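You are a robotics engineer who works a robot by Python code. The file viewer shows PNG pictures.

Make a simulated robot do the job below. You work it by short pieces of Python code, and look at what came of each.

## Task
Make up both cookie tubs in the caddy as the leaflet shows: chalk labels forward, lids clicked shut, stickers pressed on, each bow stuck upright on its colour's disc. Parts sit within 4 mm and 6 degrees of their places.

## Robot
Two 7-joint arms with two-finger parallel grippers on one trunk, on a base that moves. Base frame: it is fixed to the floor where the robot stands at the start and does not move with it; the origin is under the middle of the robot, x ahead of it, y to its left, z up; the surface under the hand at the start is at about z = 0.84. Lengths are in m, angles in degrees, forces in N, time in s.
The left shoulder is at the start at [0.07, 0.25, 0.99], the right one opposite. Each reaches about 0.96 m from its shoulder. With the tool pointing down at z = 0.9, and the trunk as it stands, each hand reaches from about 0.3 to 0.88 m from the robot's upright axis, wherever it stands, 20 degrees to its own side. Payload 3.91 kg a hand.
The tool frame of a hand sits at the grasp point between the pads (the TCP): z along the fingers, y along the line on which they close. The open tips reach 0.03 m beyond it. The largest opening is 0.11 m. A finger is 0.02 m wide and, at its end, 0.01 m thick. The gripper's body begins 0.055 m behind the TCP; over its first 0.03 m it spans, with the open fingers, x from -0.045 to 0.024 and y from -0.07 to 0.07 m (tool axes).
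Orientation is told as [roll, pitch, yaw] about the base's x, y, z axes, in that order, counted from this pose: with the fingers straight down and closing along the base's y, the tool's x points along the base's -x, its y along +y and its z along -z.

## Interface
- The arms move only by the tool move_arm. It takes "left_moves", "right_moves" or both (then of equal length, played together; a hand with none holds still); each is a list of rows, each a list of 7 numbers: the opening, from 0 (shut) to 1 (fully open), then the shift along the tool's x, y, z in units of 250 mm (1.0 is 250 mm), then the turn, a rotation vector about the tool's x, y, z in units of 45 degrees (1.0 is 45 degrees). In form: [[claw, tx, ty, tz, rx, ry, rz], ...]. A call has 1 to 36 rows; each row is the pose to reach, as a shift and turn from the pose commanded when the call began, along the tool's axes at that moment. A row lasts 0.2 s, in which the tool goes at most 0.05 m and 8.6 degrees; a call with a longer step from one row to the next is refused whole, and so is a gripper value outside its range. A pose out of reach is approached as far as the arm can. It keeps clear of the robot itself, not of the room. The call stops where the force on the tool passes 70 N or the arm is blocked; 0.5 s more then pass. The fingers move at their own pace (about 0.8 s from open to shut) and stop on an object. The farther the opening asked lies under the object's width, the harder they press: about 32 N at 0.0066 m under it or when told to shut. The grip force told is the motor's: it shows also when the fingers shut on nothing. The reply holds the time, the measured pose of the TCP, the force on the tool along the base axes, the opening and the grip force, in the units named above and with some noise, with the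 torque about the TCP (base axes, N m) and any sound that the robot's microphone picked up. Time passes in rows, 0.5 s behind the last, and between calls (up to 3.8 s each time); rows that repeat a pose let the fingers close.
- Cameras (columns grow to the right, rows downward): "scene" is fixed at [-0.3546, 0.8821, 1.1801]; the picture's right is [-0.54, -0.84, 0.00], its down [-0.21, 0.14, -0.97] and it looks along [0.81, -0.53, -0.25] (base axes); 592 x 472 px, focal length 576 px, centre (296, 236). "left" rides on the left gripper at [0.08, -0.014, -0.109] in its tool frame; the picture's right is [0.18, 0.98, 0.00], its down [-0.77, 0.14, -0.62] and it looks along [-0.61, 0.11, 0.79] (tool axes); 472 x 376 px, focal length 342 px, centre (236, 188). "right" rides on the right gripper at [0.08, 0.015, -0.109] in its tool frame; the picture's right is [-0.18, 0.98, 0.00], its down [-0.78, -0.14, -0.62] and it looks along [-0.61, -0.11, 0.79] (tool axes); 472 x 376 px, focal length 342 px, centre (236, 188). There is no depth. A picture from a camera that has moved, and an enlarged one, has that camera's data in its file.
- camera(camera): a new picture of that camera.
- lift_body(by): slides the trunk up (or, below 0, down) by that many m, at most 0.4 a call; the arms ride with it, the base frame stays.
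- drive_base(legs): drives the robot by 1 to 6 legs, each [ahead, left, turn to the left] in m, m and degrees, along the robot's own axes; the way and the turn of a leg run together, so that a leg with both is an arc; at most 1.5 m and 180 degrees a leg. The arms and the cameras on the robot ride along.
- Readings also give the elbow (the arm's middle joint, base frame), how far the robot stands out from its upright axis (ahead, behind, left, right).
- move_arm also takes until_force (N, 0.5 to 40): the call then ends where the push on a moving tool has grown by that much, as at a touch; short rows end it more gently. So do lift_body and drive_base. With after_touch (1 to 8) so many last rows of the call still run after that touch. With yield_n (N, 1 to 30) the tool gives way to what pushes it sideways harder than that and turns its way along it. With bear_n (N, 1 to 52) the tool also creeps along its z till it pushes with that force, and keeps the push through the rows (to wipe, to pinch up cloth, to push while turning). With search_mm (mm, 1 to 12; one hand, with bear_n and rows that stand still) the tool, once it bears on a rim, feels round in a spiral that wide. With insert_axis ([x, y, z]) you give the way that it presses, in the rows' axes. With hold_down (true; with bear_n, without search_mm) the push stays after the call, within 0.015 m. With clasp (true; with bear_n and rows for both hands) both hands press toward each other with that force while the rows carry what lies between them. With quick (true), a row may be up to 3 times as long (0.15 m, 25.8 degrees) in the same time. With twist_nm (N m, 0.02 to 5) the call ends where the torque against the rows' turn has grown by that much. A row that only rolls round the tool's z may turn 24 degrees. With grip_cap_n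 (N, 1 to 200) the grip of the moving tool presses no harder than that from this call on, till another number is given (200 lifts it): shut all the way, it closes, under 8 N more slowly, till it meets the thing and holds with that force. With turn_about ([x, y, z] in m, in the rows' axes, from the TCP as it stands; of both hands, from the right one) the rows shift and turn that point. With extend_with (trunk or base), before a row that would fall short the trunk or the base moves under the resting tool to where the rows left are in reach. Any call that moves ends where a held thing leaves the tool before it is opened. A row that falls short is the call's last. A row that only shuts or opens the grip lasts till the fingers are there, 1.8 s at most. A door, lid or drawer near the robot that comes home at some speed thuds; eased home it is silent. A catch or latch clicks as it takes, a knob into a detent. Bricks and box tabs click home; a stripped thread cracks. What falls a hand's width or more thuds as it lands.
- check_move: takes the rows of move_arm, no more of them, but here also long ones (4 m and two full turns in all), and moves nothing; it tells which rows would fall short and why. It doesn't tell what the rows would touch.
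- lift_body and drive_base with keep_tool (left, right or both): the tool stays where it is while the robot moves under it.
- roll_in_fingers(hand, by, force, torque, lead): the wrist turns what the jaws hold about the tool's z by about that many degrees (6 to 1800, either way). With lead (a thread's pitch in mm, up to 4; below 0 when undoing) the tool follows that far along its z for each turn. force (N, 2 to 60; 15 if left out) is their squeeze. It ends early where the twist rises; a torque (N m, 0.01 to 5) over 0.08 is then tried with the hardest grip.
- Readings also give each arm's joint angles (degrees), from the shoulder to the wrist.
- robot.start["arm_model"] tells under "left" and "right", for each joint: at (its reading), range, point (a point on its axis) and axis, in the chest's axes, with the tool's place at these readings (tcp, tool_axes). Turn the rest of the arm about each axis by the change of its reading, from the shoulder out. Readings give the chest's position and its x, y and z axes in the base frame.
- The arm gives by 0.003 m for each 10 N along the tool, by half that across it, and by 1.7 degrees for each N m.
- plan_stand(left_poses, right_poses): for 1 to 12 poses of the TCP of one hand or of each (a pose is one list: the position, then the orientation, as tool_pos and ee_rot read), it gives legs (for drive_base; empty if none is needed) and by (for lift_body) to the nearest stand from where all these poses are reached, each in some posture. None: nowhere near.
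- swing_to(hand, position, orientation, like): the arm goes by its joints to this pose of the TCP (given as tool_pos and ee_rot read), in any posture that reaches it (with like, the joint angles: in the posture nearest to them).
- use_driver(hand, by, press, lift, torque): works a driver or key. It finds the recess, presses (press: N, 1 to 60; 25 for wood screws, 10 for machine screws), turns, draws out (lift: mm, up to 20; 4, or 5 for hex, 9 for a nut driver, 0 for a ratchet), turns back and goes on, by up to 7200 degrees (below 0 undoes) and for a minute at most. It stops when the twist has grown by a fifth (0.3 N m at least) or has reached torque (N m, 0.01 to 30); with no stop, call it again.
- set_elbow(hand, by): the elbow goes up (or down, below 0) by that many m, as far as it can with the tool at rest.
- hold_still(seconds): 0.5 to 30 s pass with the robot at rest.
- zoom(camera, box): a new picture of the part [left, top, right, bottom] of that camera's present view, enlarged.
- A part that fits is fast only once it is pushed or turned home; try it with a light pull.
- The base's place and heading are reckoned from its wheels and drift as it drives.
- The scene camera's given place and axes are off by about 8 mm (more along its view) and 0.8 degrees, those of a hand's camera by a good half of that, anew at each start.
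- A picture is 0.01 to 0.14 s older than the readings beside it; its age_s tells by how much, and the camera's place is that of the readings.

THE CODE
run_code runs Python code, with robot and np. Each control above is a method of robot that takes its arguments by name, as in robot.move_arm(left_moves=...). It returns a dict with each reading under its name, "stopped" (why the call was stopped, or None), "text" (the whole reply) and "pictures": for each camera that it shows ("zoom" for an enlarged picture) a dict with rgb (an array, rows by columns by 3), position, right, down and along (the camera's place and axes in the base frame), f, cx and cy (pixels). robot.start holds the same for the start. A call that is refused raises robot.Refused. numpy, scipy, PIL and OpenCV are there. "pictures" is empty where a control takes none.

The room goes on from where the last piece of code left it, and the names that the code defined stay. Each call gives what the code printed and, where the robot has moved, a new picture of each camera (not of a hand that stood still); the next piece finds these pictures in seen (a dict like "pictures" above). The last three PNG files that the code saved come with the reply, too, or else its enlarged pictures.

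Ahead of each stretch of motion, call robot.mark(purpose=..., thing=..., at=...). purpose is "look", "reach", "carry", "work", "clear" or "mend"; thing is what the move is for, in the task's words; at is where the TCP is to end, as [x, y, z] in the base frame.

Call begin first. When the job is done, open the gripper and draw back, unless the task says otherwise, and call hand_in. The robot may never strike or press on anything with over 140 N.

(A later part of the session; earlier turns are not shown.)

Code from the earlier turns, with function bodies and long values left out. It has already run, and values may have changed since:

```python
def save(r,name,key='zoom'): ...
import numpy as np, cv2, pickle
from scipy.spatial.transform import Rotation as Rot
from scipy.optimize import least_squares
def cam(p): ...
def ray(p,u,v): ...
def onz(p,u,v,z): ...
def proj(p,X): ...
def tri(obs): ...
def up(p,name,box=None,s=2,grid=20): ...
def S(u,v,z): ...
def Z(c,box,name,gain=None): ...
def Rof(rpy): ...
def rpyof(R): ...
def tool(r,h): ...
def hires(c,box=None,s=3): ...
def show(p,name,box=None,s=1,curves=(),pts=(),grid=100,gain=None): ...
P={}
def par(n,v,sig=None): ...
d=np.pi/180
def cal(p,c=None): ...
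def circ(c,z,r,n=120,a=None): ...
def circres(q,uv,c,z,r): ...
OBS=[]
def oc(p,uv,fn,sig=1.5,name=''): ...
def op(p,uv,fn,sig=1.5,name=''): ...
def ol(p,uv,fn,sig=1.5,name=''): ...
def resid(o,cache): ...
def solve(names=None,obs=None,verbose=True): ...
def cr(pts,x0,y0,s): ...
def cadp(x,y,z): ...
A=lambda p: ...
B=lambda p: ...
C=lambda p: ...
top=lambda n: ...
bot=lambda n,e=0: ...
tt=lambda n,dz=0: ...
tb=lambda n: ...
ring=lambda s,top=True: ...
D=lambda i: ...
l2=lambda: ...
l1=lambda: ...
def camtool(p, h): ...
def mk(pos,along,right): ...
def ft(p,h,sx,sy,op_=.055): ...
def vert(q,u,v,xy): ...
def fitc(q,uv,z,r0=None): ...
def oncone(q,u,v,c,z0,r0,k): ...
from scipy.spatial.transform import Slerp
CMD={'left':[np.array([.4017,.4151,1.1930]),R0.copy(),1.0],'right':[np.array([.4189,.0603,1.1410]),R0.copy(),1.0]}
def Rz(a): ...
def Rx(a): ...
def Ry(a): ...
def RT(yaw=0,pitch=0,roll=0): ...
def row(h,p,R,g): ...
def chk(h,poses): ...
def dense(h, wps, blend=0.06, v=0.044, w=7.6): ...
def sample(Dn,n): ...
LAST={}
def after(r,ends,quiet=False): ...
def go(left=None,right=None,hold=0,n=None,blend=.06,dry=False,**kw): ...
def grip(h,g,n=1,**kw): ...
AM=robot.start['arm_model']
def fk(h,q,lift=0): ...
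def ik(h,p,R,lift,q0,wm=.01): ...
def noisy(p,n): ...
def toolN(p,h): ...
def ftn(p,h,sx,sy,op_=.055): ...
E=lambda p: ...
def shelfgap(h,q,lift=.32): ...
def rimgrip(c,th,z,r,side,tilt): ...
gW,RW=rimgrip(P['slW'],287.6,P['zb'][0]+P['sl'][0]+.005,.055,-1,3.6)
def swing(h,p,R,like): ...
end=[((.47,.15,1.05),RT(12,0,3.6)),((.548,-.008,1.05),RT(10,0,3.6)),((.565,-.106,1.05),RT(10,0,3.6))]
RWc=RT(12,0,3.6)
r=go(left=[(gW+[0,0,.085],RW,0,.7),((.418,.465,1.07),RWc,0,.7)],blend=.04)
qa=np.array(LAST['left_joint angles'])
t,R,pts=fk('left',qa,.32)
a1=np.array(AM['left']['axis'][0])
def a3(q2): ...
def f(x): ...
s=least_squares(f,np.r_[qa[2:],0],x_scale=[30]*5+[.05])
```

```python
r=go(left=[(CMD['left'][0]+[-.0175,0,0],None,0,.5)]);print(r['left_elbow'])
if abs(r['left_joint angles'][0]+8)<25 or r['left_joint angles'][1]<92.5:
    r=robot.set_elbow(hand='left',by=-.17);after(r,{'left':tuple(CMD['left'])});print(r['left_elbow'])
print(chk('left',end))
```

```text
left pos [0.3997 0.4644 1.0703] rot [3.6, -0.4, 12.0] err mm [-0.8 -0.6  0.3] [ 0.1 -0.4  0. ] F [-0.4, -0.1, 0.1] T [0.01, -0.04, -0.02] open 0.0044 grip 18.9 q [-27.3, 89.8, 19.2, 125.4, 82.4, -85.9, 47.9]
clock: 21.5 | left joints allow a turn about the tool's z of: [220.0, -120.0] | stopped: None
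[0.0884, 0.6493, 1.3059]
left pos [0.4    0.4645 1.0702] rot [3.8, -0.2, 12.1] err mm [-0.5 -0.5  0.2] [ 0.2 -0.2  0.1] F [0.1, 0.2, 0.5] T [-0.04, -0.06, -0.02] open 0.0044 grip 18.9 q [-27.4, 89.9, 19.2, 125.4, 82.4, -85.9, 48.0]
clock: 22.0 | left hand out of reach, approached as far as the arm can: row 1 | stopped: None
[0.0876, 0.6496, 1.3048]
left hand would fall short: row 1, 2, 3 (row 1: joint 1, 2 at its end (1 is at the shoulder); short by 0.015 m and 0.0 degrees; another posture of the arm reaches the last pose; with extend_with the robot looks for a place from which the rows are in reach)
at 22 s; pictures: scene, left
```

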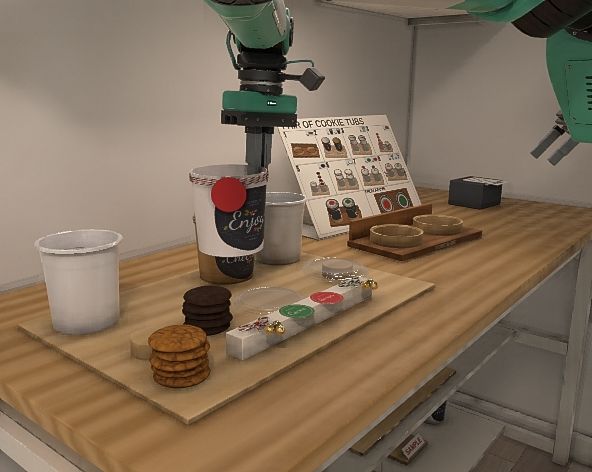

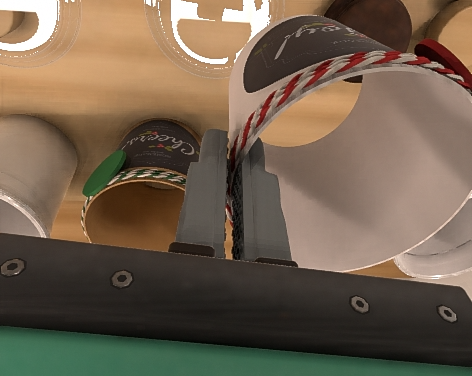

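```python
r=go(left=[(CMD['left'][0]+[-.012,0,0],None,0,.5)]);print(r['left_elbow'])
if r['left_joint angles'][1]<88:
    r=robot.set_elbow(hand='left',by=-.15);after(r,{'left':tuple(CMD['left'])});print(r['left_elbow'])
print(chk('left',end))
```

```text
left pos [0.3886 0.4649 1.0699] rot [3.7, -0.3, 12.1] err mm [ 0.1 -0.1 -0.1] [ 0.2 -0.3  0.1] F [0.0, -0.2, -0.3] T [-0.03, 0.0, 0.01] open 0.0044 grip 18.9 q [-26.6, 85.2, 20.7, 127.0, 80.3, -90.2, 47.3]
clock: 22.9 | left joints allow a turn about the tool's z of: [220.0, -130.0] | stopped: None
[0.0763, 0.6493, 1.2781]
left pos [0.3882 0.465  1.0699] rot [3.7, -0.3, 12.1] err mm [-0.3  0.  -0.1] [ 0.2 -0.3  0.1] F [-0.4, -0.3, -0.6] T [0.02, -0.01, 0.03] open 0.0044 grip 19.3 q [-5.1, 65.8, 11.6, 127.1, 70.5, -110.9, 41.8]
clock: 24.2 | stopped: None
[0.0757, 0.6171, 1.1464]
every row is in reach
at 24 s; pictures: scene, left
```

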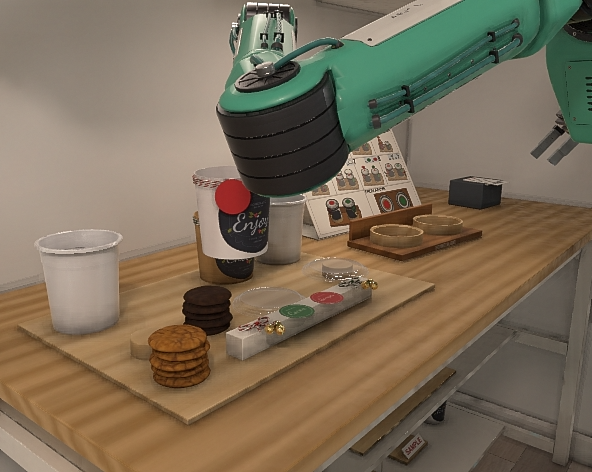

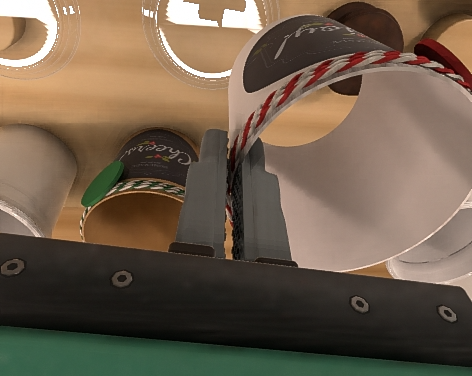

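```python
IH=hires('left',(200,0,472,280),3);show(IH,'a.png',s=1.5,grid=50)
IS=hires('scene',(180,155,290,290),5);show(IS,'b.png',s=1.6,grid=50)
print(camtool(IH,'left'))
```

```text
(array([0.3872, 0.4648, 1.0701]), array([[-0.9783, -0.207 , -0.0097],
       [-0.2072,  0.9764,  0.0603],
       [-0.003 ,  0.061 , -0.9981]]))
at 24 s; pictures: a.png, b.png
```

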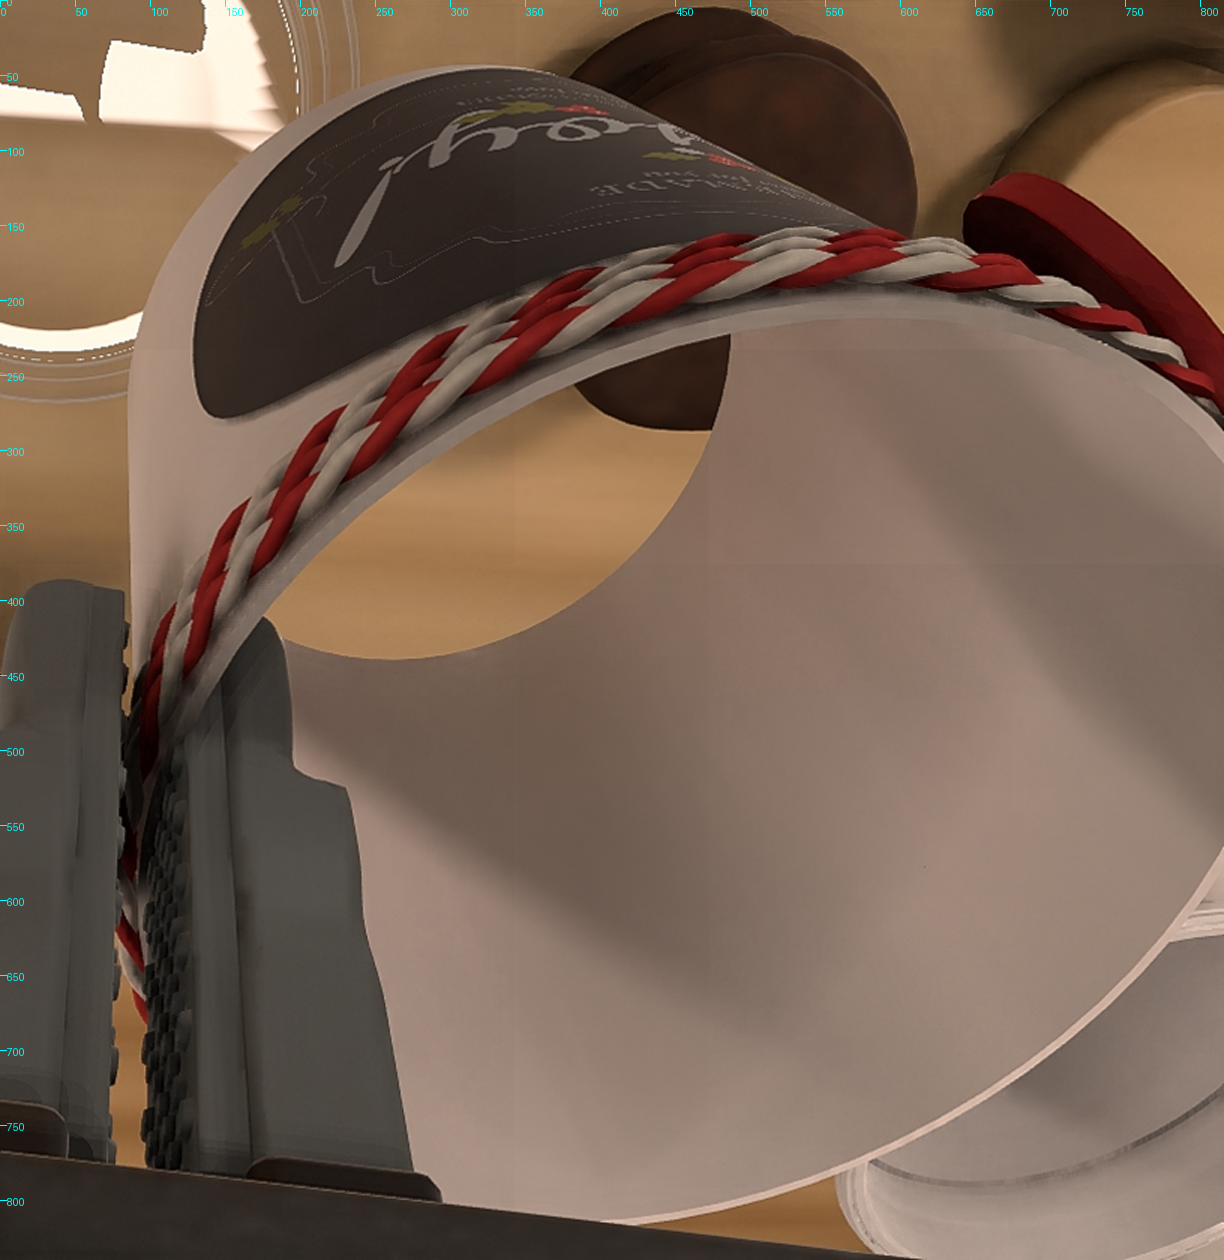

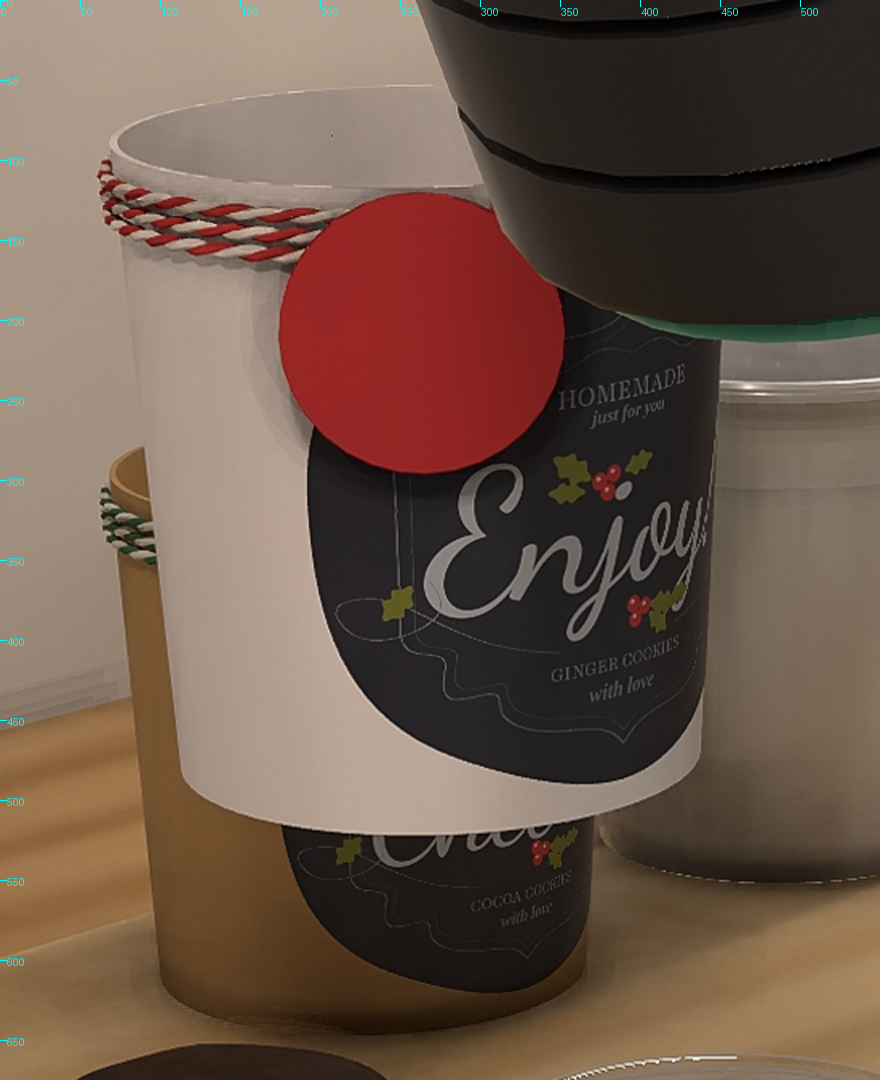

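```python
def circres3(q,uv,X0,Rm,r):
    o,R=cam(q);K=np.array([[q['f'],0,q['cx']],[0,q['f'],q['cy']],[0,0,1]])
    H=K@R@np.c_[Rm[:,0],Rm[:,1],X0-o];Hi=np.linalg.inv(H);Cq=Hi.T@np.diag([1,1,-r*r])@Hi
    x=np.c_[uv,np.ones(len(uv))];g=x@Cq
    return (g*x).sum(1)/(2*np.linalg.norm(g[:,:2],axis=1))
_res0=resid
def resid(o,cache):
    k,p,uv,fn,sig,name=o
    if k!='C': return _res0(o,cache)
    if id(p) not in cache: cache[id(p)]=cal(p)
    return circres3(cache[id(p)],uv,*fn())/sig
def oC(p,uv,fn,sig=1.5,name=''): OBS.append(('C',p,np.array(uv,float).reshape(-1,2),fn,sig,name))
def pose(n): x=P[n];return x[:3],Rot.from_euler('xyz',x[3:]).as_matrix()
def pc(n,z,r):
    def f():
        t,R=pose(n);return t+R[:,2]*(z() if callable(z) else z),R,(r() if callable(r) else r)
    return f
def pp(n,X):
    def f():
        t,R=pose(n);return t+R@np.array(X() if callable(X) else X)
    return f
def loc(n,s): return lambda:Rz(-17.6)@(P[n]-np.r_[P[s],P['zb']])
print(loc('bW','slW')(),loc('bB','slB')(),loc('b2W','slW')(),loc('lfB','slB')())
noisy(IH,'IH');par('hW',[.377,.518,.951,0,0,12*d])
sh=lambda:P['sl'][0];srt=lambda:P['sl'][1];srb=lambda:P['sl'][2];sri=lambda:P['sl'][2]-.0015
F=lambda p:np.array(p)/1.5
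oC(IH,F([(870,313),(700,335),(500,410),(330,535),(1050,332),(1150,372),(1180,935),(1000,1088),(850,1162),(650,1219)]),pc('hW',sh,srt),2.5,'ihtop')
oC(IH,F([(390,659),(520,632),(650,537),(729,360),(300,644)]),pc('hW',0,sri),1.5,'ihbi');oC(IH,F([(480,65),(350,92),(240,165),(160,275)]),pc('hW',0,srb),1.5,'ihbo')
op(IH,F([(580,109)]),pp('hW',loc('b2W','slW')),2,'ihb2');op(IH,F([(730,161)]),pp('hW',loc('bW','slW')),3,'ihb')
oC(IS,E([(111,146),(250,96),(420,85),(200,176),(400,187)]),pc('hW',sh,srt),2,'istop');oC(IS,E([(183,778),(280,823),(420,835),(600,810),(699,752)]),pc('hW',0,srb),1.5,'isb')
op(IS,E([(607,481)]),pp('hW',loc('bW','slW')),1.5,'isb1');op(IS,E([(638,609)]),pp('hW',loc('b2W','slW')),1.5,'isb2');op(IS,E([(397,603)]),pp('hW',loc('lfB','slB')),1.5,'islf')
solve();print(np.degrees(P['hW'][3:]),P['_IH'])
t,R=toolN(IH,'left');to,Ro=pose('hW');INH=(R.T@(to-t),R.T@Ro);print(INH,t,rpyof(R),CMD['left'][0],rpyof(CMD['left'][1]))
```

```text
[-0.0514  0.0051  0.0607] [-0.0515  0.0051  0.0607] [-0.05   -0.0031  0.0359] [-0.0335  0.0378  0.0423]
scene [ 0.0002 -0.0022 -0.0045  0.0035  0.0008  0.0091] +- [0.0023 0.0017 0.0027 0.0015 0.0023 0.0014]
left [ 0.0022 -0.0029  0.0012 -0.0084 -0.0002 -0.0033] +- [0.0006 0.0007 0.0009 0.0024 0.0029 0.0021]
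right [-0.0015  0.0014 -0.0029 -0.0023 -0.0006  0.008 ] +- [0.0006 0.0007 0.0009 0.0027 0.0026 0.0022]
zt [0.8439] +- [0.0012]
zb [0.8492] +- [0.0012]
slW [0.499  0.5845] +- [0.001  0.0009]
slB [0.541  0.4517] +- [0.0009 0.0007]
sl [0.1151 0.0541 0.0475] +- [0.0004 0.0002 0.0002]
tubB [0.5833 0.3187] +- [0.0011 0.0008]
tubA [0.4577 0.7168] +- [0.0013 0.0012]
tub [0.1231 0.0582 0.0459] +- [0.0006 0.0003 0.0005]
cad [ 0.5543 -0.0326  0.1728] +- [0.001  0.0008 0.0026]
cadd [0.0775 0.0567 0.0371 0.0127 0.0742 0.1529 0.0736] +- [0.0002 0.0002 0.0007 0.0007 0.0004 0.0004 0.0008]
lid1 [0.3818 0.4545] +- [0.001  0.0008]
lid2 [0.4278 0.2913 0.0122] +- [0.0009 0.0008 0.0009]
lidr [0.0593] +- [0.0004]
bW [0.4484 0.5737 0.91  ] +- [0.0009 0.0009 0.0012]
bB [0.4904 0.441  0.9098] +- [0.001  0.0008 0.0013]
b2W [0.4523 0.5664 0.8851] +- [0.0009 0.0009 0.0012]
b2B [0.4943 0.4335 0.8849] +- [0.001  0.0008 0.0014]
lfB [0.4977 0.4777 0.8916] +- [0.001  0.0008 0.0012]
tip [0.0096 0.0301] +- [0.0002 0.0009]
hW [ 0.3762  0.5164  0.9487 -0.0259 -0.0044  0.2601] +- [0.0009 0.0008 0.0011 0.0031 0.0029 0.0075]
big: [('slW', 'left', np.float64(4.5)), ('slBb', 'left', np.float64(3.5)), ('tubBb', 'left', np.float64(5.7)), ('rL', 'right', np.float64(3.2)), ('lid2', 'left', np.float64(6.0)), ('rL3', 'right', np.float64(4.1)), ('slB3', 'left', np.float64(5.1)), ('slBb3', 'left', np.float64(6.7)), ('tubA3', 'left', np.float64(6.1))] rms 0.7406319867329557
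[-1.4826 -0.2519 14.9051] [-0.0003 -0.0005  0.0001 -0.0002  0.0001 -0.    ]
(array([0.    , 0.0457, 0.1245]), array([[-0.9987,  0.0513,  0.0029],
       [ 0.0514,  0.9949,  0.0864],
       [ 0.0016,  0.0864, -0.9963]])) [0.3869 0.4643 1.0702] [ 3.4868 -0.1638 11.9585] [0.3885 0.465  1.07  ] [ 3.6  0.  12. ]
at 24 s; pictures: none, as the robot has not moved
```

```python
def toolfor(po,Ro,inh): R=Ro@inh[1].T;return np.array(po)-R@inh[0],R
cy=np.degrees(P['cad'][2]);ringL=cadp(0,D(0),D(3));ringR=cadp(0,-D(0),D(3))
pt,Rt=toolfor(ringL,Rz(cy),INH);print(pt,rpyof(Rt))
robot.mark(purpose='carry',thing='white Enjoy sleeve',at=list(pt))
r=go(left=[((.44,.22,1.06),Rt,0,.8),(pt+[-.01,.02,.07],Rt,0,.8),(pt+[0,0,.036],Rt,0,.5)]);print(r['left_elbow'])
def ringcurves(q,s): return [proj(q,circ(*ring(s)()))]
def heldcurves(q,inh,circs,h='left'):
    t,R=CMD[h][:2];to=t+R@inh[0];Ro=R@inh[1];return [proj(q,to+circ((0,0),z,rr)@Ro.T) for z,rr in circs]
SLC=[(0,.0475),(.1151,.0541)]
A1=hires('left',(150,0,472,270),3);q=cal(A1);show(A1,'a.png',s=1.2,curves=ringcurves(q,1)+ringcurves(q,-1)+heldcurves(q,INH,SLC))
A2=hires('scene',(345,150,475,265),5);q=cal(A2);show(A2,'b.png',s=1.6,curves=ringcurves(q,1)+heldcurves(q,INH,SLC))
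A3=hires('right',(260,50,400,190),5);q=cal(A3);show(A3,'c.png',s=1.4,curves=ringcurves(q,1)+heldcurves(q,INH,SLC))
```

```text
[ 0.5481 -0.0121  0.9767] [4.9545 0.1639 6.9582]
left pos [ 0.5493 -0.012   1.0121] rot [4.9, 0.1, 6.8] err mm [ 1.2  0.1 -0.6] [-0.  -0.1 -0.2] F [-0.2, 0.2, -0.3] T [-0.02, -0.02, -0.01] open 0.0044 grip 19.0 q [72.0, 14.4, -83.1, 92.8, 72.1, -97.7, 83.6]
clock: 28.9 | left joints allow a turn about the tool's z of: [250.0, -90.0] | stopped: None
[0.4431, 0.3332, 1.1892]
at 29 s; pictures: scene, left, a.png, b.png, c.png
```

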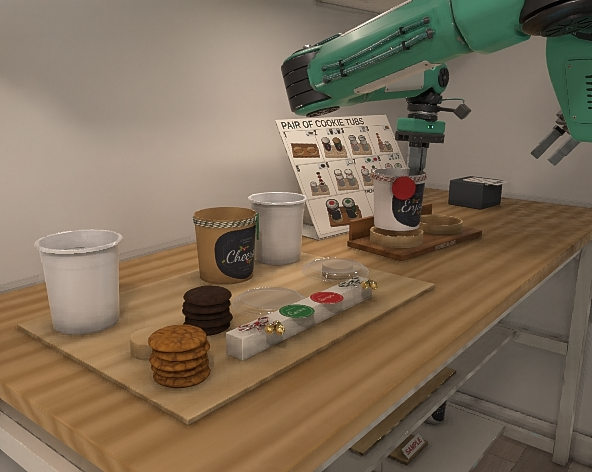

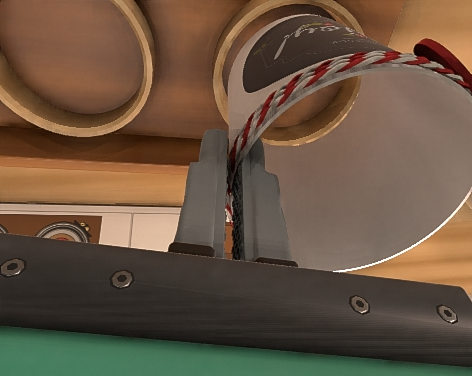

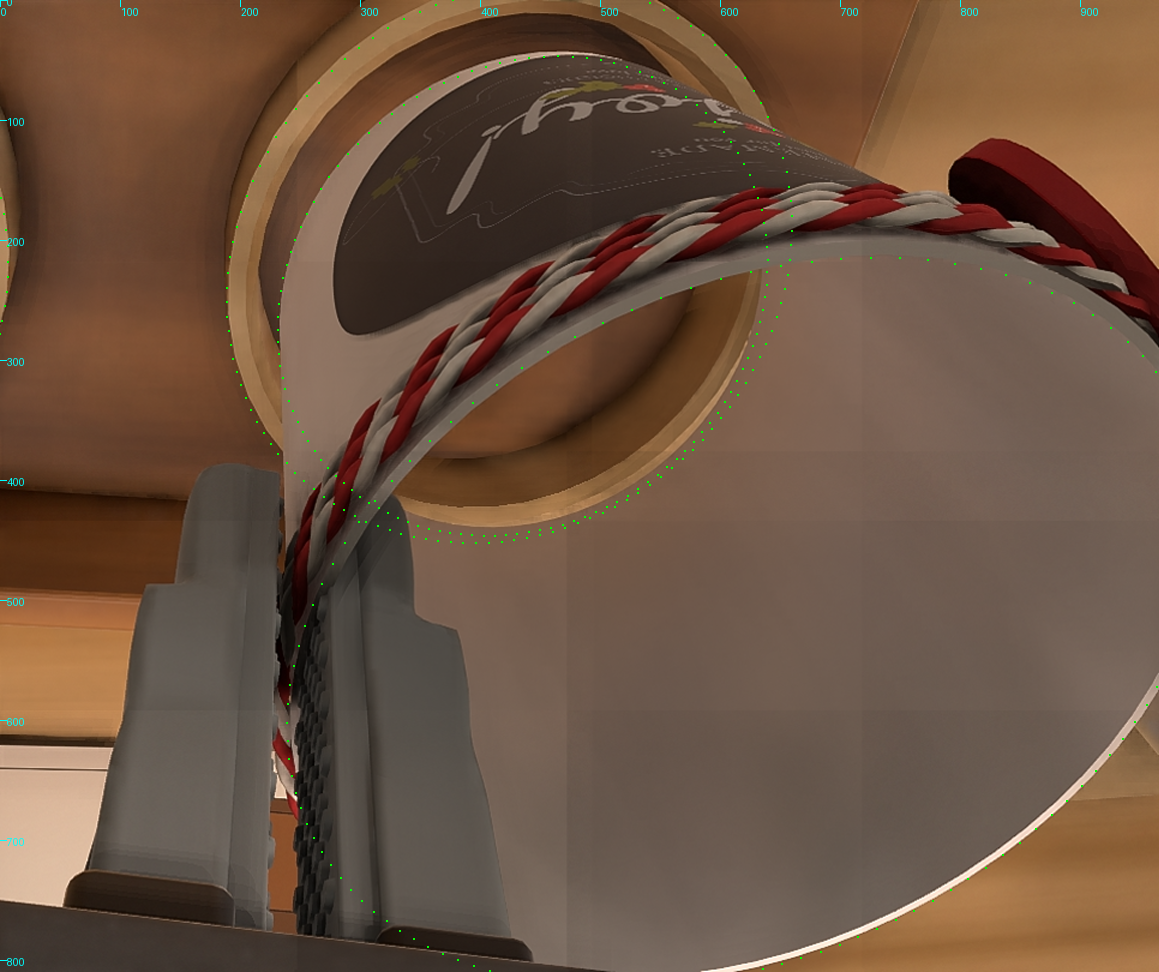

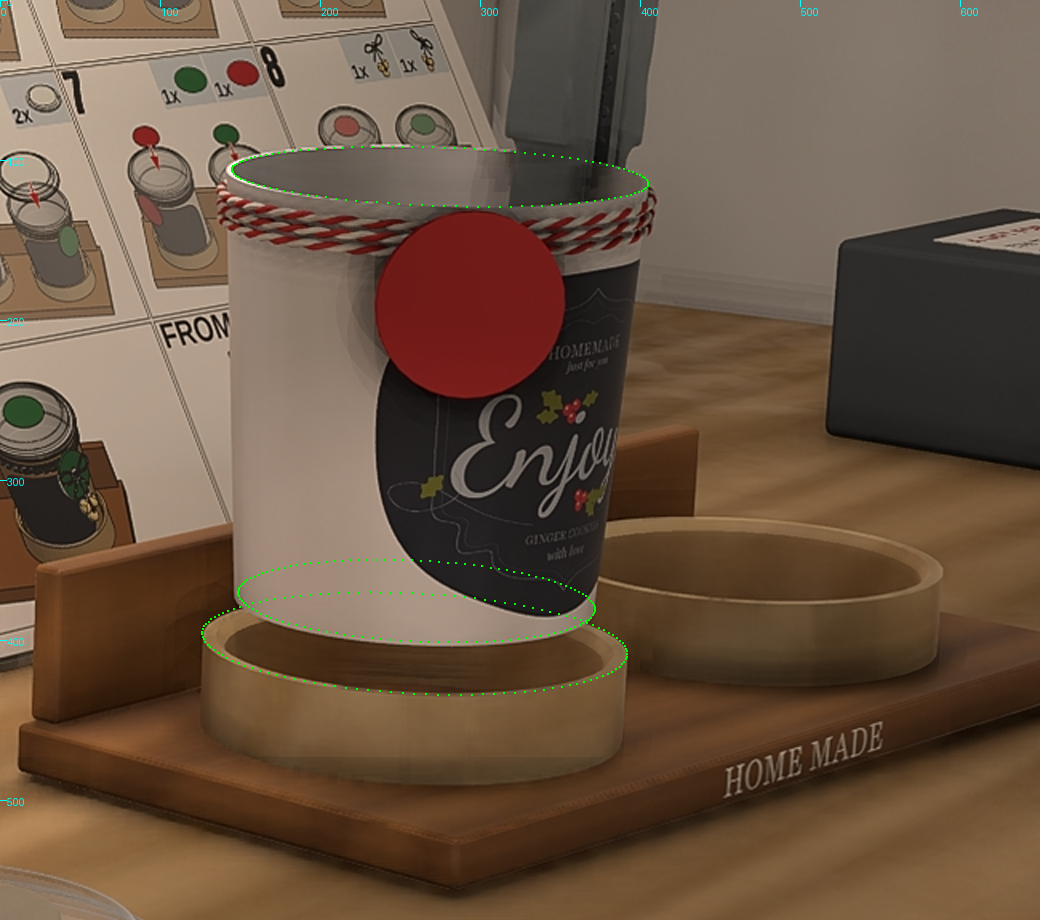

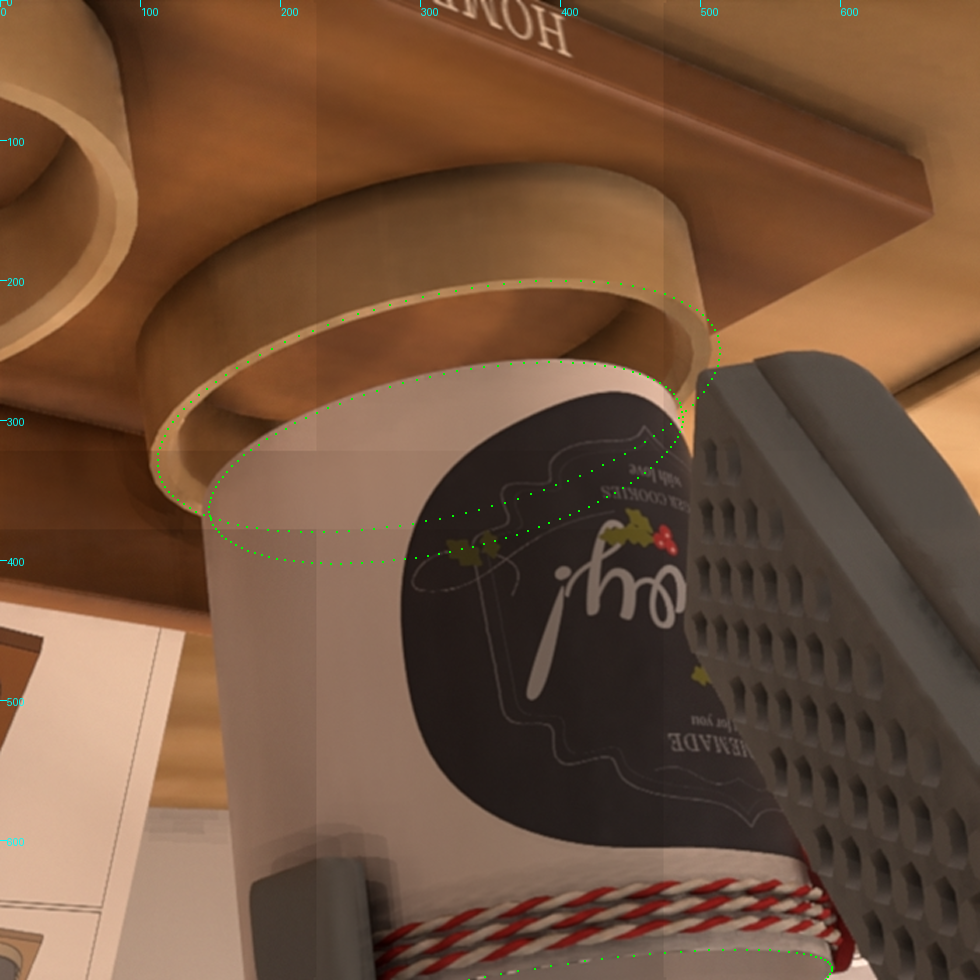

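```python
r=go(left=[(pt+[-.0004,-.0004,-.004],Rt,0,.2)],until_force=3)
print(pt)
```

```text
left pos [ 0.5471 -0.0125  0.9765] rot [4.9, 0.0, 6.8] err mm [0. 0. 0.] [0. 0. 0.] F [1.1, 0.5, -0.4] T [0.03, -0.05, -0.01] open 0.0044 grip 19.2 q [69.3, 14.0, -84.7, 91.1, 69.2, -95.2, 82.9]
clock: 31.3 | left joints allow a turn about the tool's z of: [250.0, -100.0] | stopped in row 7 (left hand): the force on the tool changed by as much as was asked; the commanded pose now lies on the row's line, as far along as the tool got | stopped: stopped in row 7 (left hand): the force on the tool changed by as much as was asked; the commanded pose now lies on the row's line, as far along as the tool got
[ 0.5481 -0.0121  0.9767]
at 31 s; pictures: scene, left
```

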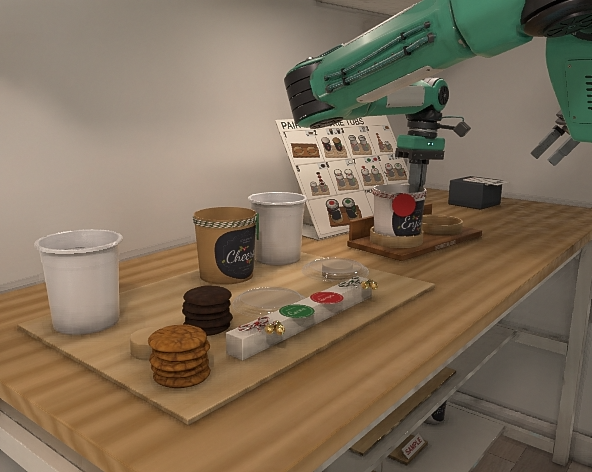

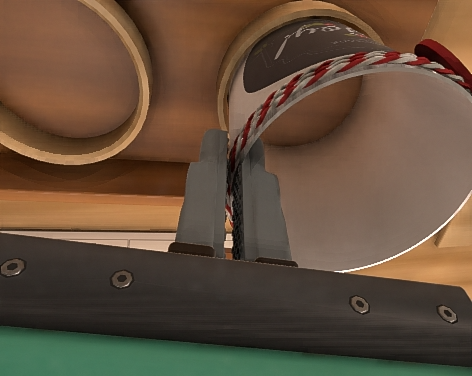

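```python
CMD['left']=[np.array([.5477,-.0125,.9765]),Rt,0.]
_after0=after
def after(r,ends,quiet=False,paths=None):
    r=_after0(r,ends,quiet)
    if r['stopped'] and paths:
        for h,ps in paths.items():
            p,R=tool(r,h);best=None
            for a,b in zip(ps[:-1],ps[1:]):
                v=b[0]-a[0];t=np.clip((p-a[0])@v/max(v@v,1e-12),0,1);x=a[0]+t*v;e=np.linalg.norm(x-p)
                if best is None or e<best[0]: best=(e,x,Slerp([0,1],Rot.from_matrix([a[1],b[1]]))(t).as_matrix(),b[2])
            if best[0]<.004 and "row's line" in r['stopped']: CMD[h]=[best[1],best[2],best[3]]
            print('cmd now',h,CMD[h][0],'off line',round(best[0],4))
    return r
def go(left=None,right=None,hold=0,n=None,blend=.06,dry=False,**kw):
    Ds={h:dense(h,w,blend) for h,w in (('left',left),('right',right)) if w}
    n=n or max(int(np.ceil(max(Dn[0][-1] for Dn in Ds.values())+1.7)),2)
    ps={h:sample(Dn,n) for h,Dn in Ds.items()}
    for h in ps: ps[h]+= [ps[h][-1]]*hold
    a={h+'_moves':[row(h,*x) for x in ps[h]] for h in ps}
    assert n+hold<=36,n
    t=robot.check_move(**a)['text']
    if dry: print(n,t);return
    if 'every row is in reach' not in t: raise RuntimeError(t)
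    paths={h:[tuple(CMD[h])]+ps[h] for h in ps}
    return after(robot.move_arm(**a,**kw),{h:ps[h][-1] for h in ps},paths=paths)
FE=lambda:np.array([loc('bW','slW')(),loc('b2W','slW')(),loc('lfB','slB')(),[-.0482,0,.012],[-.0532,0,.0918]])
def slview(c,name,box,camn='scene',s=1.6,z=5):
    A=hires(camn,box,z);q=cal(A);c=np.array(c)
    show(A,name,s=s,curves=[proj(q,circ(c,c[2]+.1151,.0541))],pts=proj(q,c+FE()@Rz(cy).T));return A
A2=slview(ringL,'a.png',(355,165,455,255),z=6,s=1.8);A3=slview(ringL,'b.png',(270,55,380,165),'right',z=6,s=1.5)
```

```text
at 31 s; pictures: a.png, b.png
```

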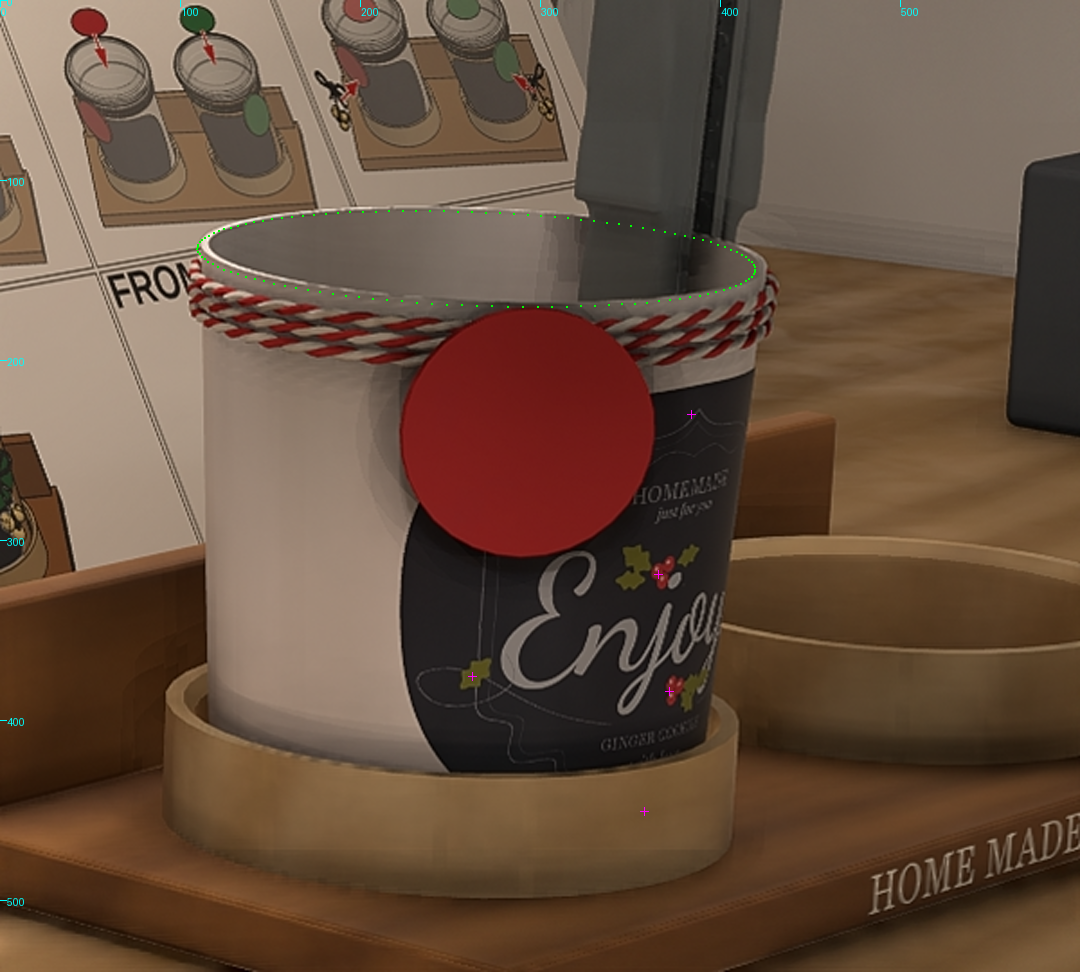

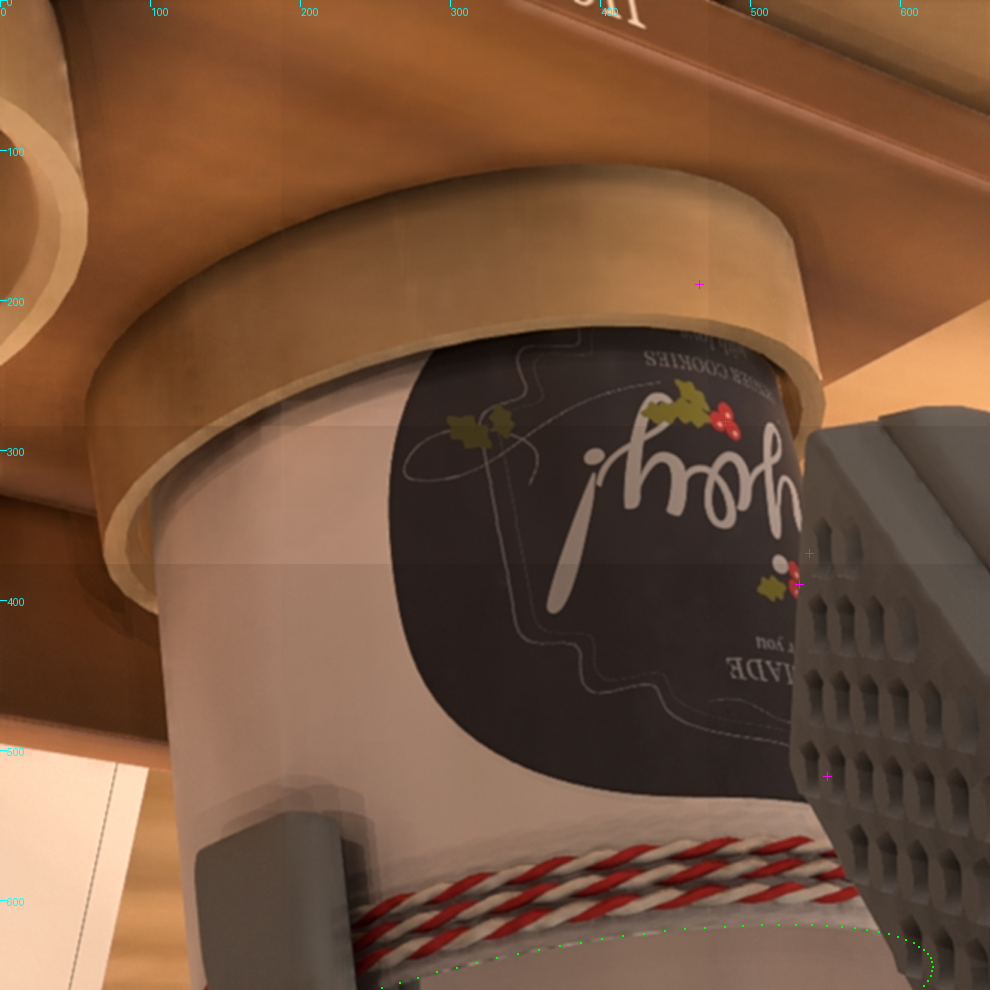

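```python
robot.mark(purpose='clear',thing='white Enjoy sleeve',at=list(CMD['left'][0]+[0,0,.06]))
grip('left',.16)
gB,RB=rimgrip(P['slB'],107.6,P['zb'][0]+P['sl'][0]+.005,.0555,1,4.5);preB=gB-RB[:,2]*.055
robot.mark(purpose='reach',thing='brown Cheers sleeve',at=list(gB))
p0,Rc,_=CMD['left']
r=go(left=[(p0-Rc[:,2]*.075,Rc,.16,.7),((.52,.25,1.06),RT(12),.16),(preB+[0,0,.025],RB,.16),(preB,RB,.16,.6)],blend=.035);print(r['left_elbow'])
A1=hires('left',(0,0,330,270),3);q=cal(A1);show(A1,'a.png',s=1.2,curves=[proj(q,circ(*top('slB')())),proj(q,circ(*bot('slB')()))])
```

```text
left pos [ 0.5484 -0.0131  0.9782] rot [5.0, 0.0, 6.8] err mm [ 0.7 -0.6  1.7] [ 0.1 -0.2 -0.2] F [0.0, 0.6, 0.6] T [0.01, -0.01, -0.02] open 0.0174 grip 0.0 q [69.3, 14.0, -84.7, 91.0, 69.2, -95.2, 82.8]
clock: 31.9 | left joints allow a turn about the tool's z of: [250.0, -100.0] | stopped: None
left pos [0.5229 0.5073 1.0245] rot [-4.4, 0.1, 17.5] err mm [-0.  -1.4  0.4] [ 0.1  0.1 -0.1] F [0.3, 0.6, 0.0] T [0.01, 0.02, 0.01] open 0.0174 grip 0.1 q [61.9, 77.3, -70.8, 99.1, 86.3, -80.0, 38.4]
clock: 36.5 | left joints allow a turn about the tool's z of: [210.0, -130.0] | stopped: None
[0.1663, 0.6347, 1.2639]
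at 36 s; pictures: scene, left, a.png
```

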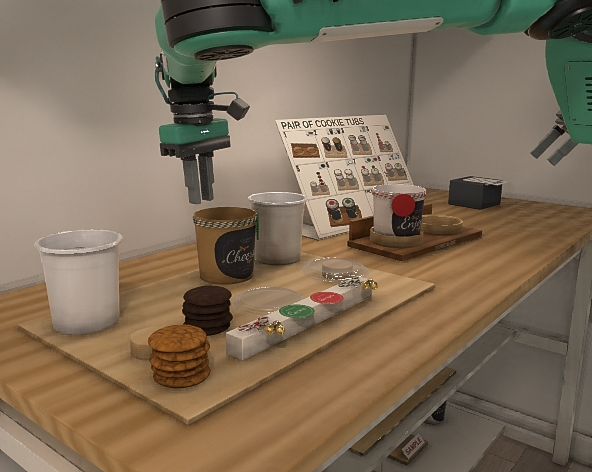

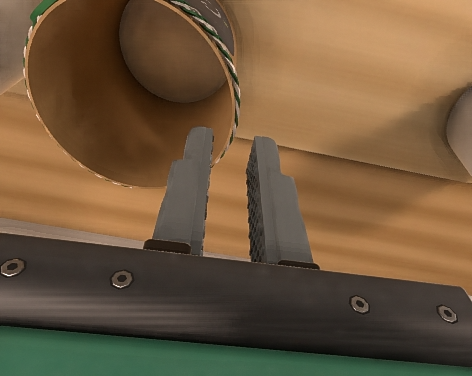

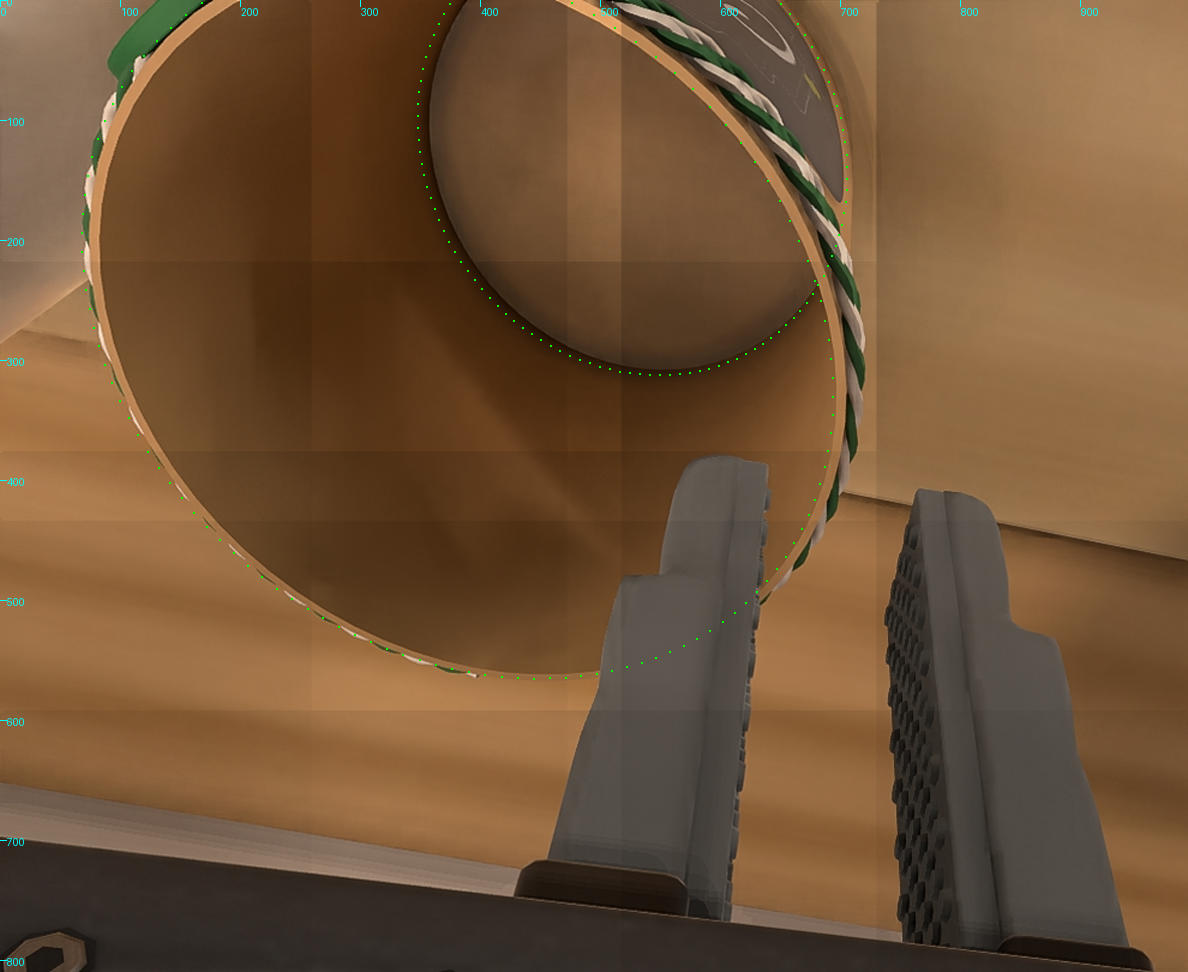

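```python
gB=gB+[0,.0007,0]
go(left=[(gB,RB,.16,.6)]);grip('left',0)
assert .003<LAST['left_opening']<.007
cB=np.r_[P['slB'],P['zb']];INH=(RB.T@(cB-gB),RB.T@Rz(17.6));pt,Rt=toolfor(ringR,Rz(cy),INH);print(pt,rpyof(Rt))
robot.mark(purpose='carry',thing='brown Cheers sleeve',at=list(pt))
r=go(left=[(gB+[0,0,.05],RB,0,.6),((.42,.46,1.07),RB,0,.8),((.39,.18,1.07),Rt,0),((.42,-.03,1.06),Rt,0,.8),(pt+[-.03,-.01,.07],Rt,0,.7),(pt+[0,0,.04],Rt,0,.5)],blend=.05,dry=True)
print(chk('left',[(gB+[0,0,.05],RB),((.42,.46,1.07),RB),((.39,.18,1.07),Rt),((.42,-.03,1.06),Rt),(pt,Rt)]))
```

```text
left pos [0.5245 0.504  0.9701] rot [-4.4, 0.1, 17.5] err mm [ 0.3 -1.3  0.8] [ 0.1  0.1 -0.1] F [-0.5, 0.9, 0.1] T [0.02, -0.01, 0.01] open 0.0174 grip 0.1 q [58.6, 75.2, -74.3, 96.8, 84.0, -73.6, 38.3]
clock: 37.7 | left joints allow a turn about the tool's z of: [210.0, -130.0] | stopped: None
left pos [0.5247 0.5041 0.9702] rot [-4.3, 0.3, 17.6] err mm [ 0.5 -1.2  0.9] [ 0.1  0.3 -0. ] F [0.4, -0.7, -0.7] T [0.02, 0.01, 0.01] open 0.0044 grip 19.7 q [58.7, 75.1, -74.2, 96.6, 84.1, -73.8, 38.2]
clock: 38.4 | left joints allow a turn about the tool's z of: [210.0, -130.0] | stopped: None
[ 0.5581 -0.0536  0.9767] [-4.5     0.      9.9015]
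25 every row is in reach
every row is in reach
at 38 s; pictures: scene, left
```

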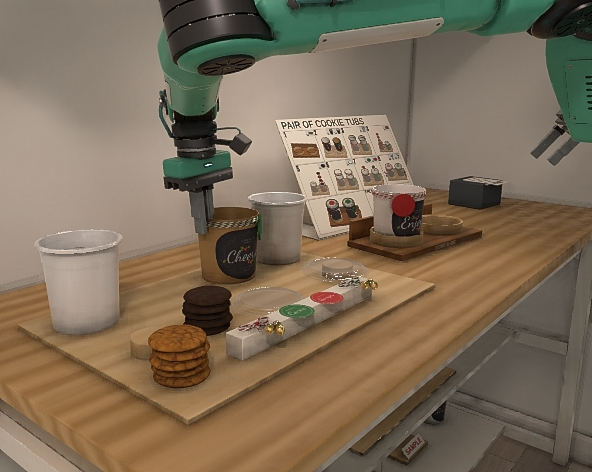

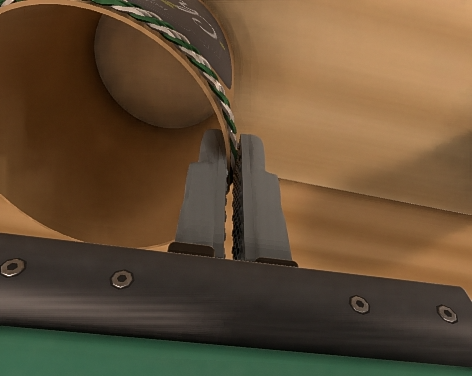

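```python
r=go(left=[(gB+[0,0,.06],RB,0,.6),((.46,.46,1.112),RB,0,.8),((.49,.10,1.112),Rt,0),(pt+[0,-.002,.13],Rt,0,.8),(pt+[0,0,.04],Rt,0,.6)],blend=.04);print(r['left_elbow'])
A1=hires('left',(0,0,260,270),3);q=cal(A1);show(A1,'a.png',s=1.4,curves=ringcurves(q,-1)+heldcurves(q,INH,SLC),grid=50)
A2=hires('scene',(400,145,490,245),6);q=cal(A2);show(A2,'b.png',s=1.6,curves=ringcurves(q,-1)+heldcurves(q,INH,SLC),grid=50)
A3=hires('right',(165,25,315,215),4);q=cal(A3);show(A3,'c.png',s=1.5,curves=ringcurves(q,-1)+heldcurves(q,INH,SLC),grid=50)
```

```text
left pos [ 0.5591 -0.0543  1.0172] rot [-4.6, 0.1, 9.9] err mm [ 1.  -0.7  0.5] [-0.1  0.1 -0. ] F [1.0, 0.3, 0.5] T [0.01, -0.01, 0.0] open 0.0042 grip 19.2 q [70.8, 12.4, -81.0, 90.4, 71.5, -89.9, 85.7]
clock: 44.0 | left joints allow a turn about the tool's z of: [260.0, -90.0] | stopped: None
[0.4415, 0.3154, 1.1863]
at 44 s; pictures: scene, left, a.png, b.png, c.png
```

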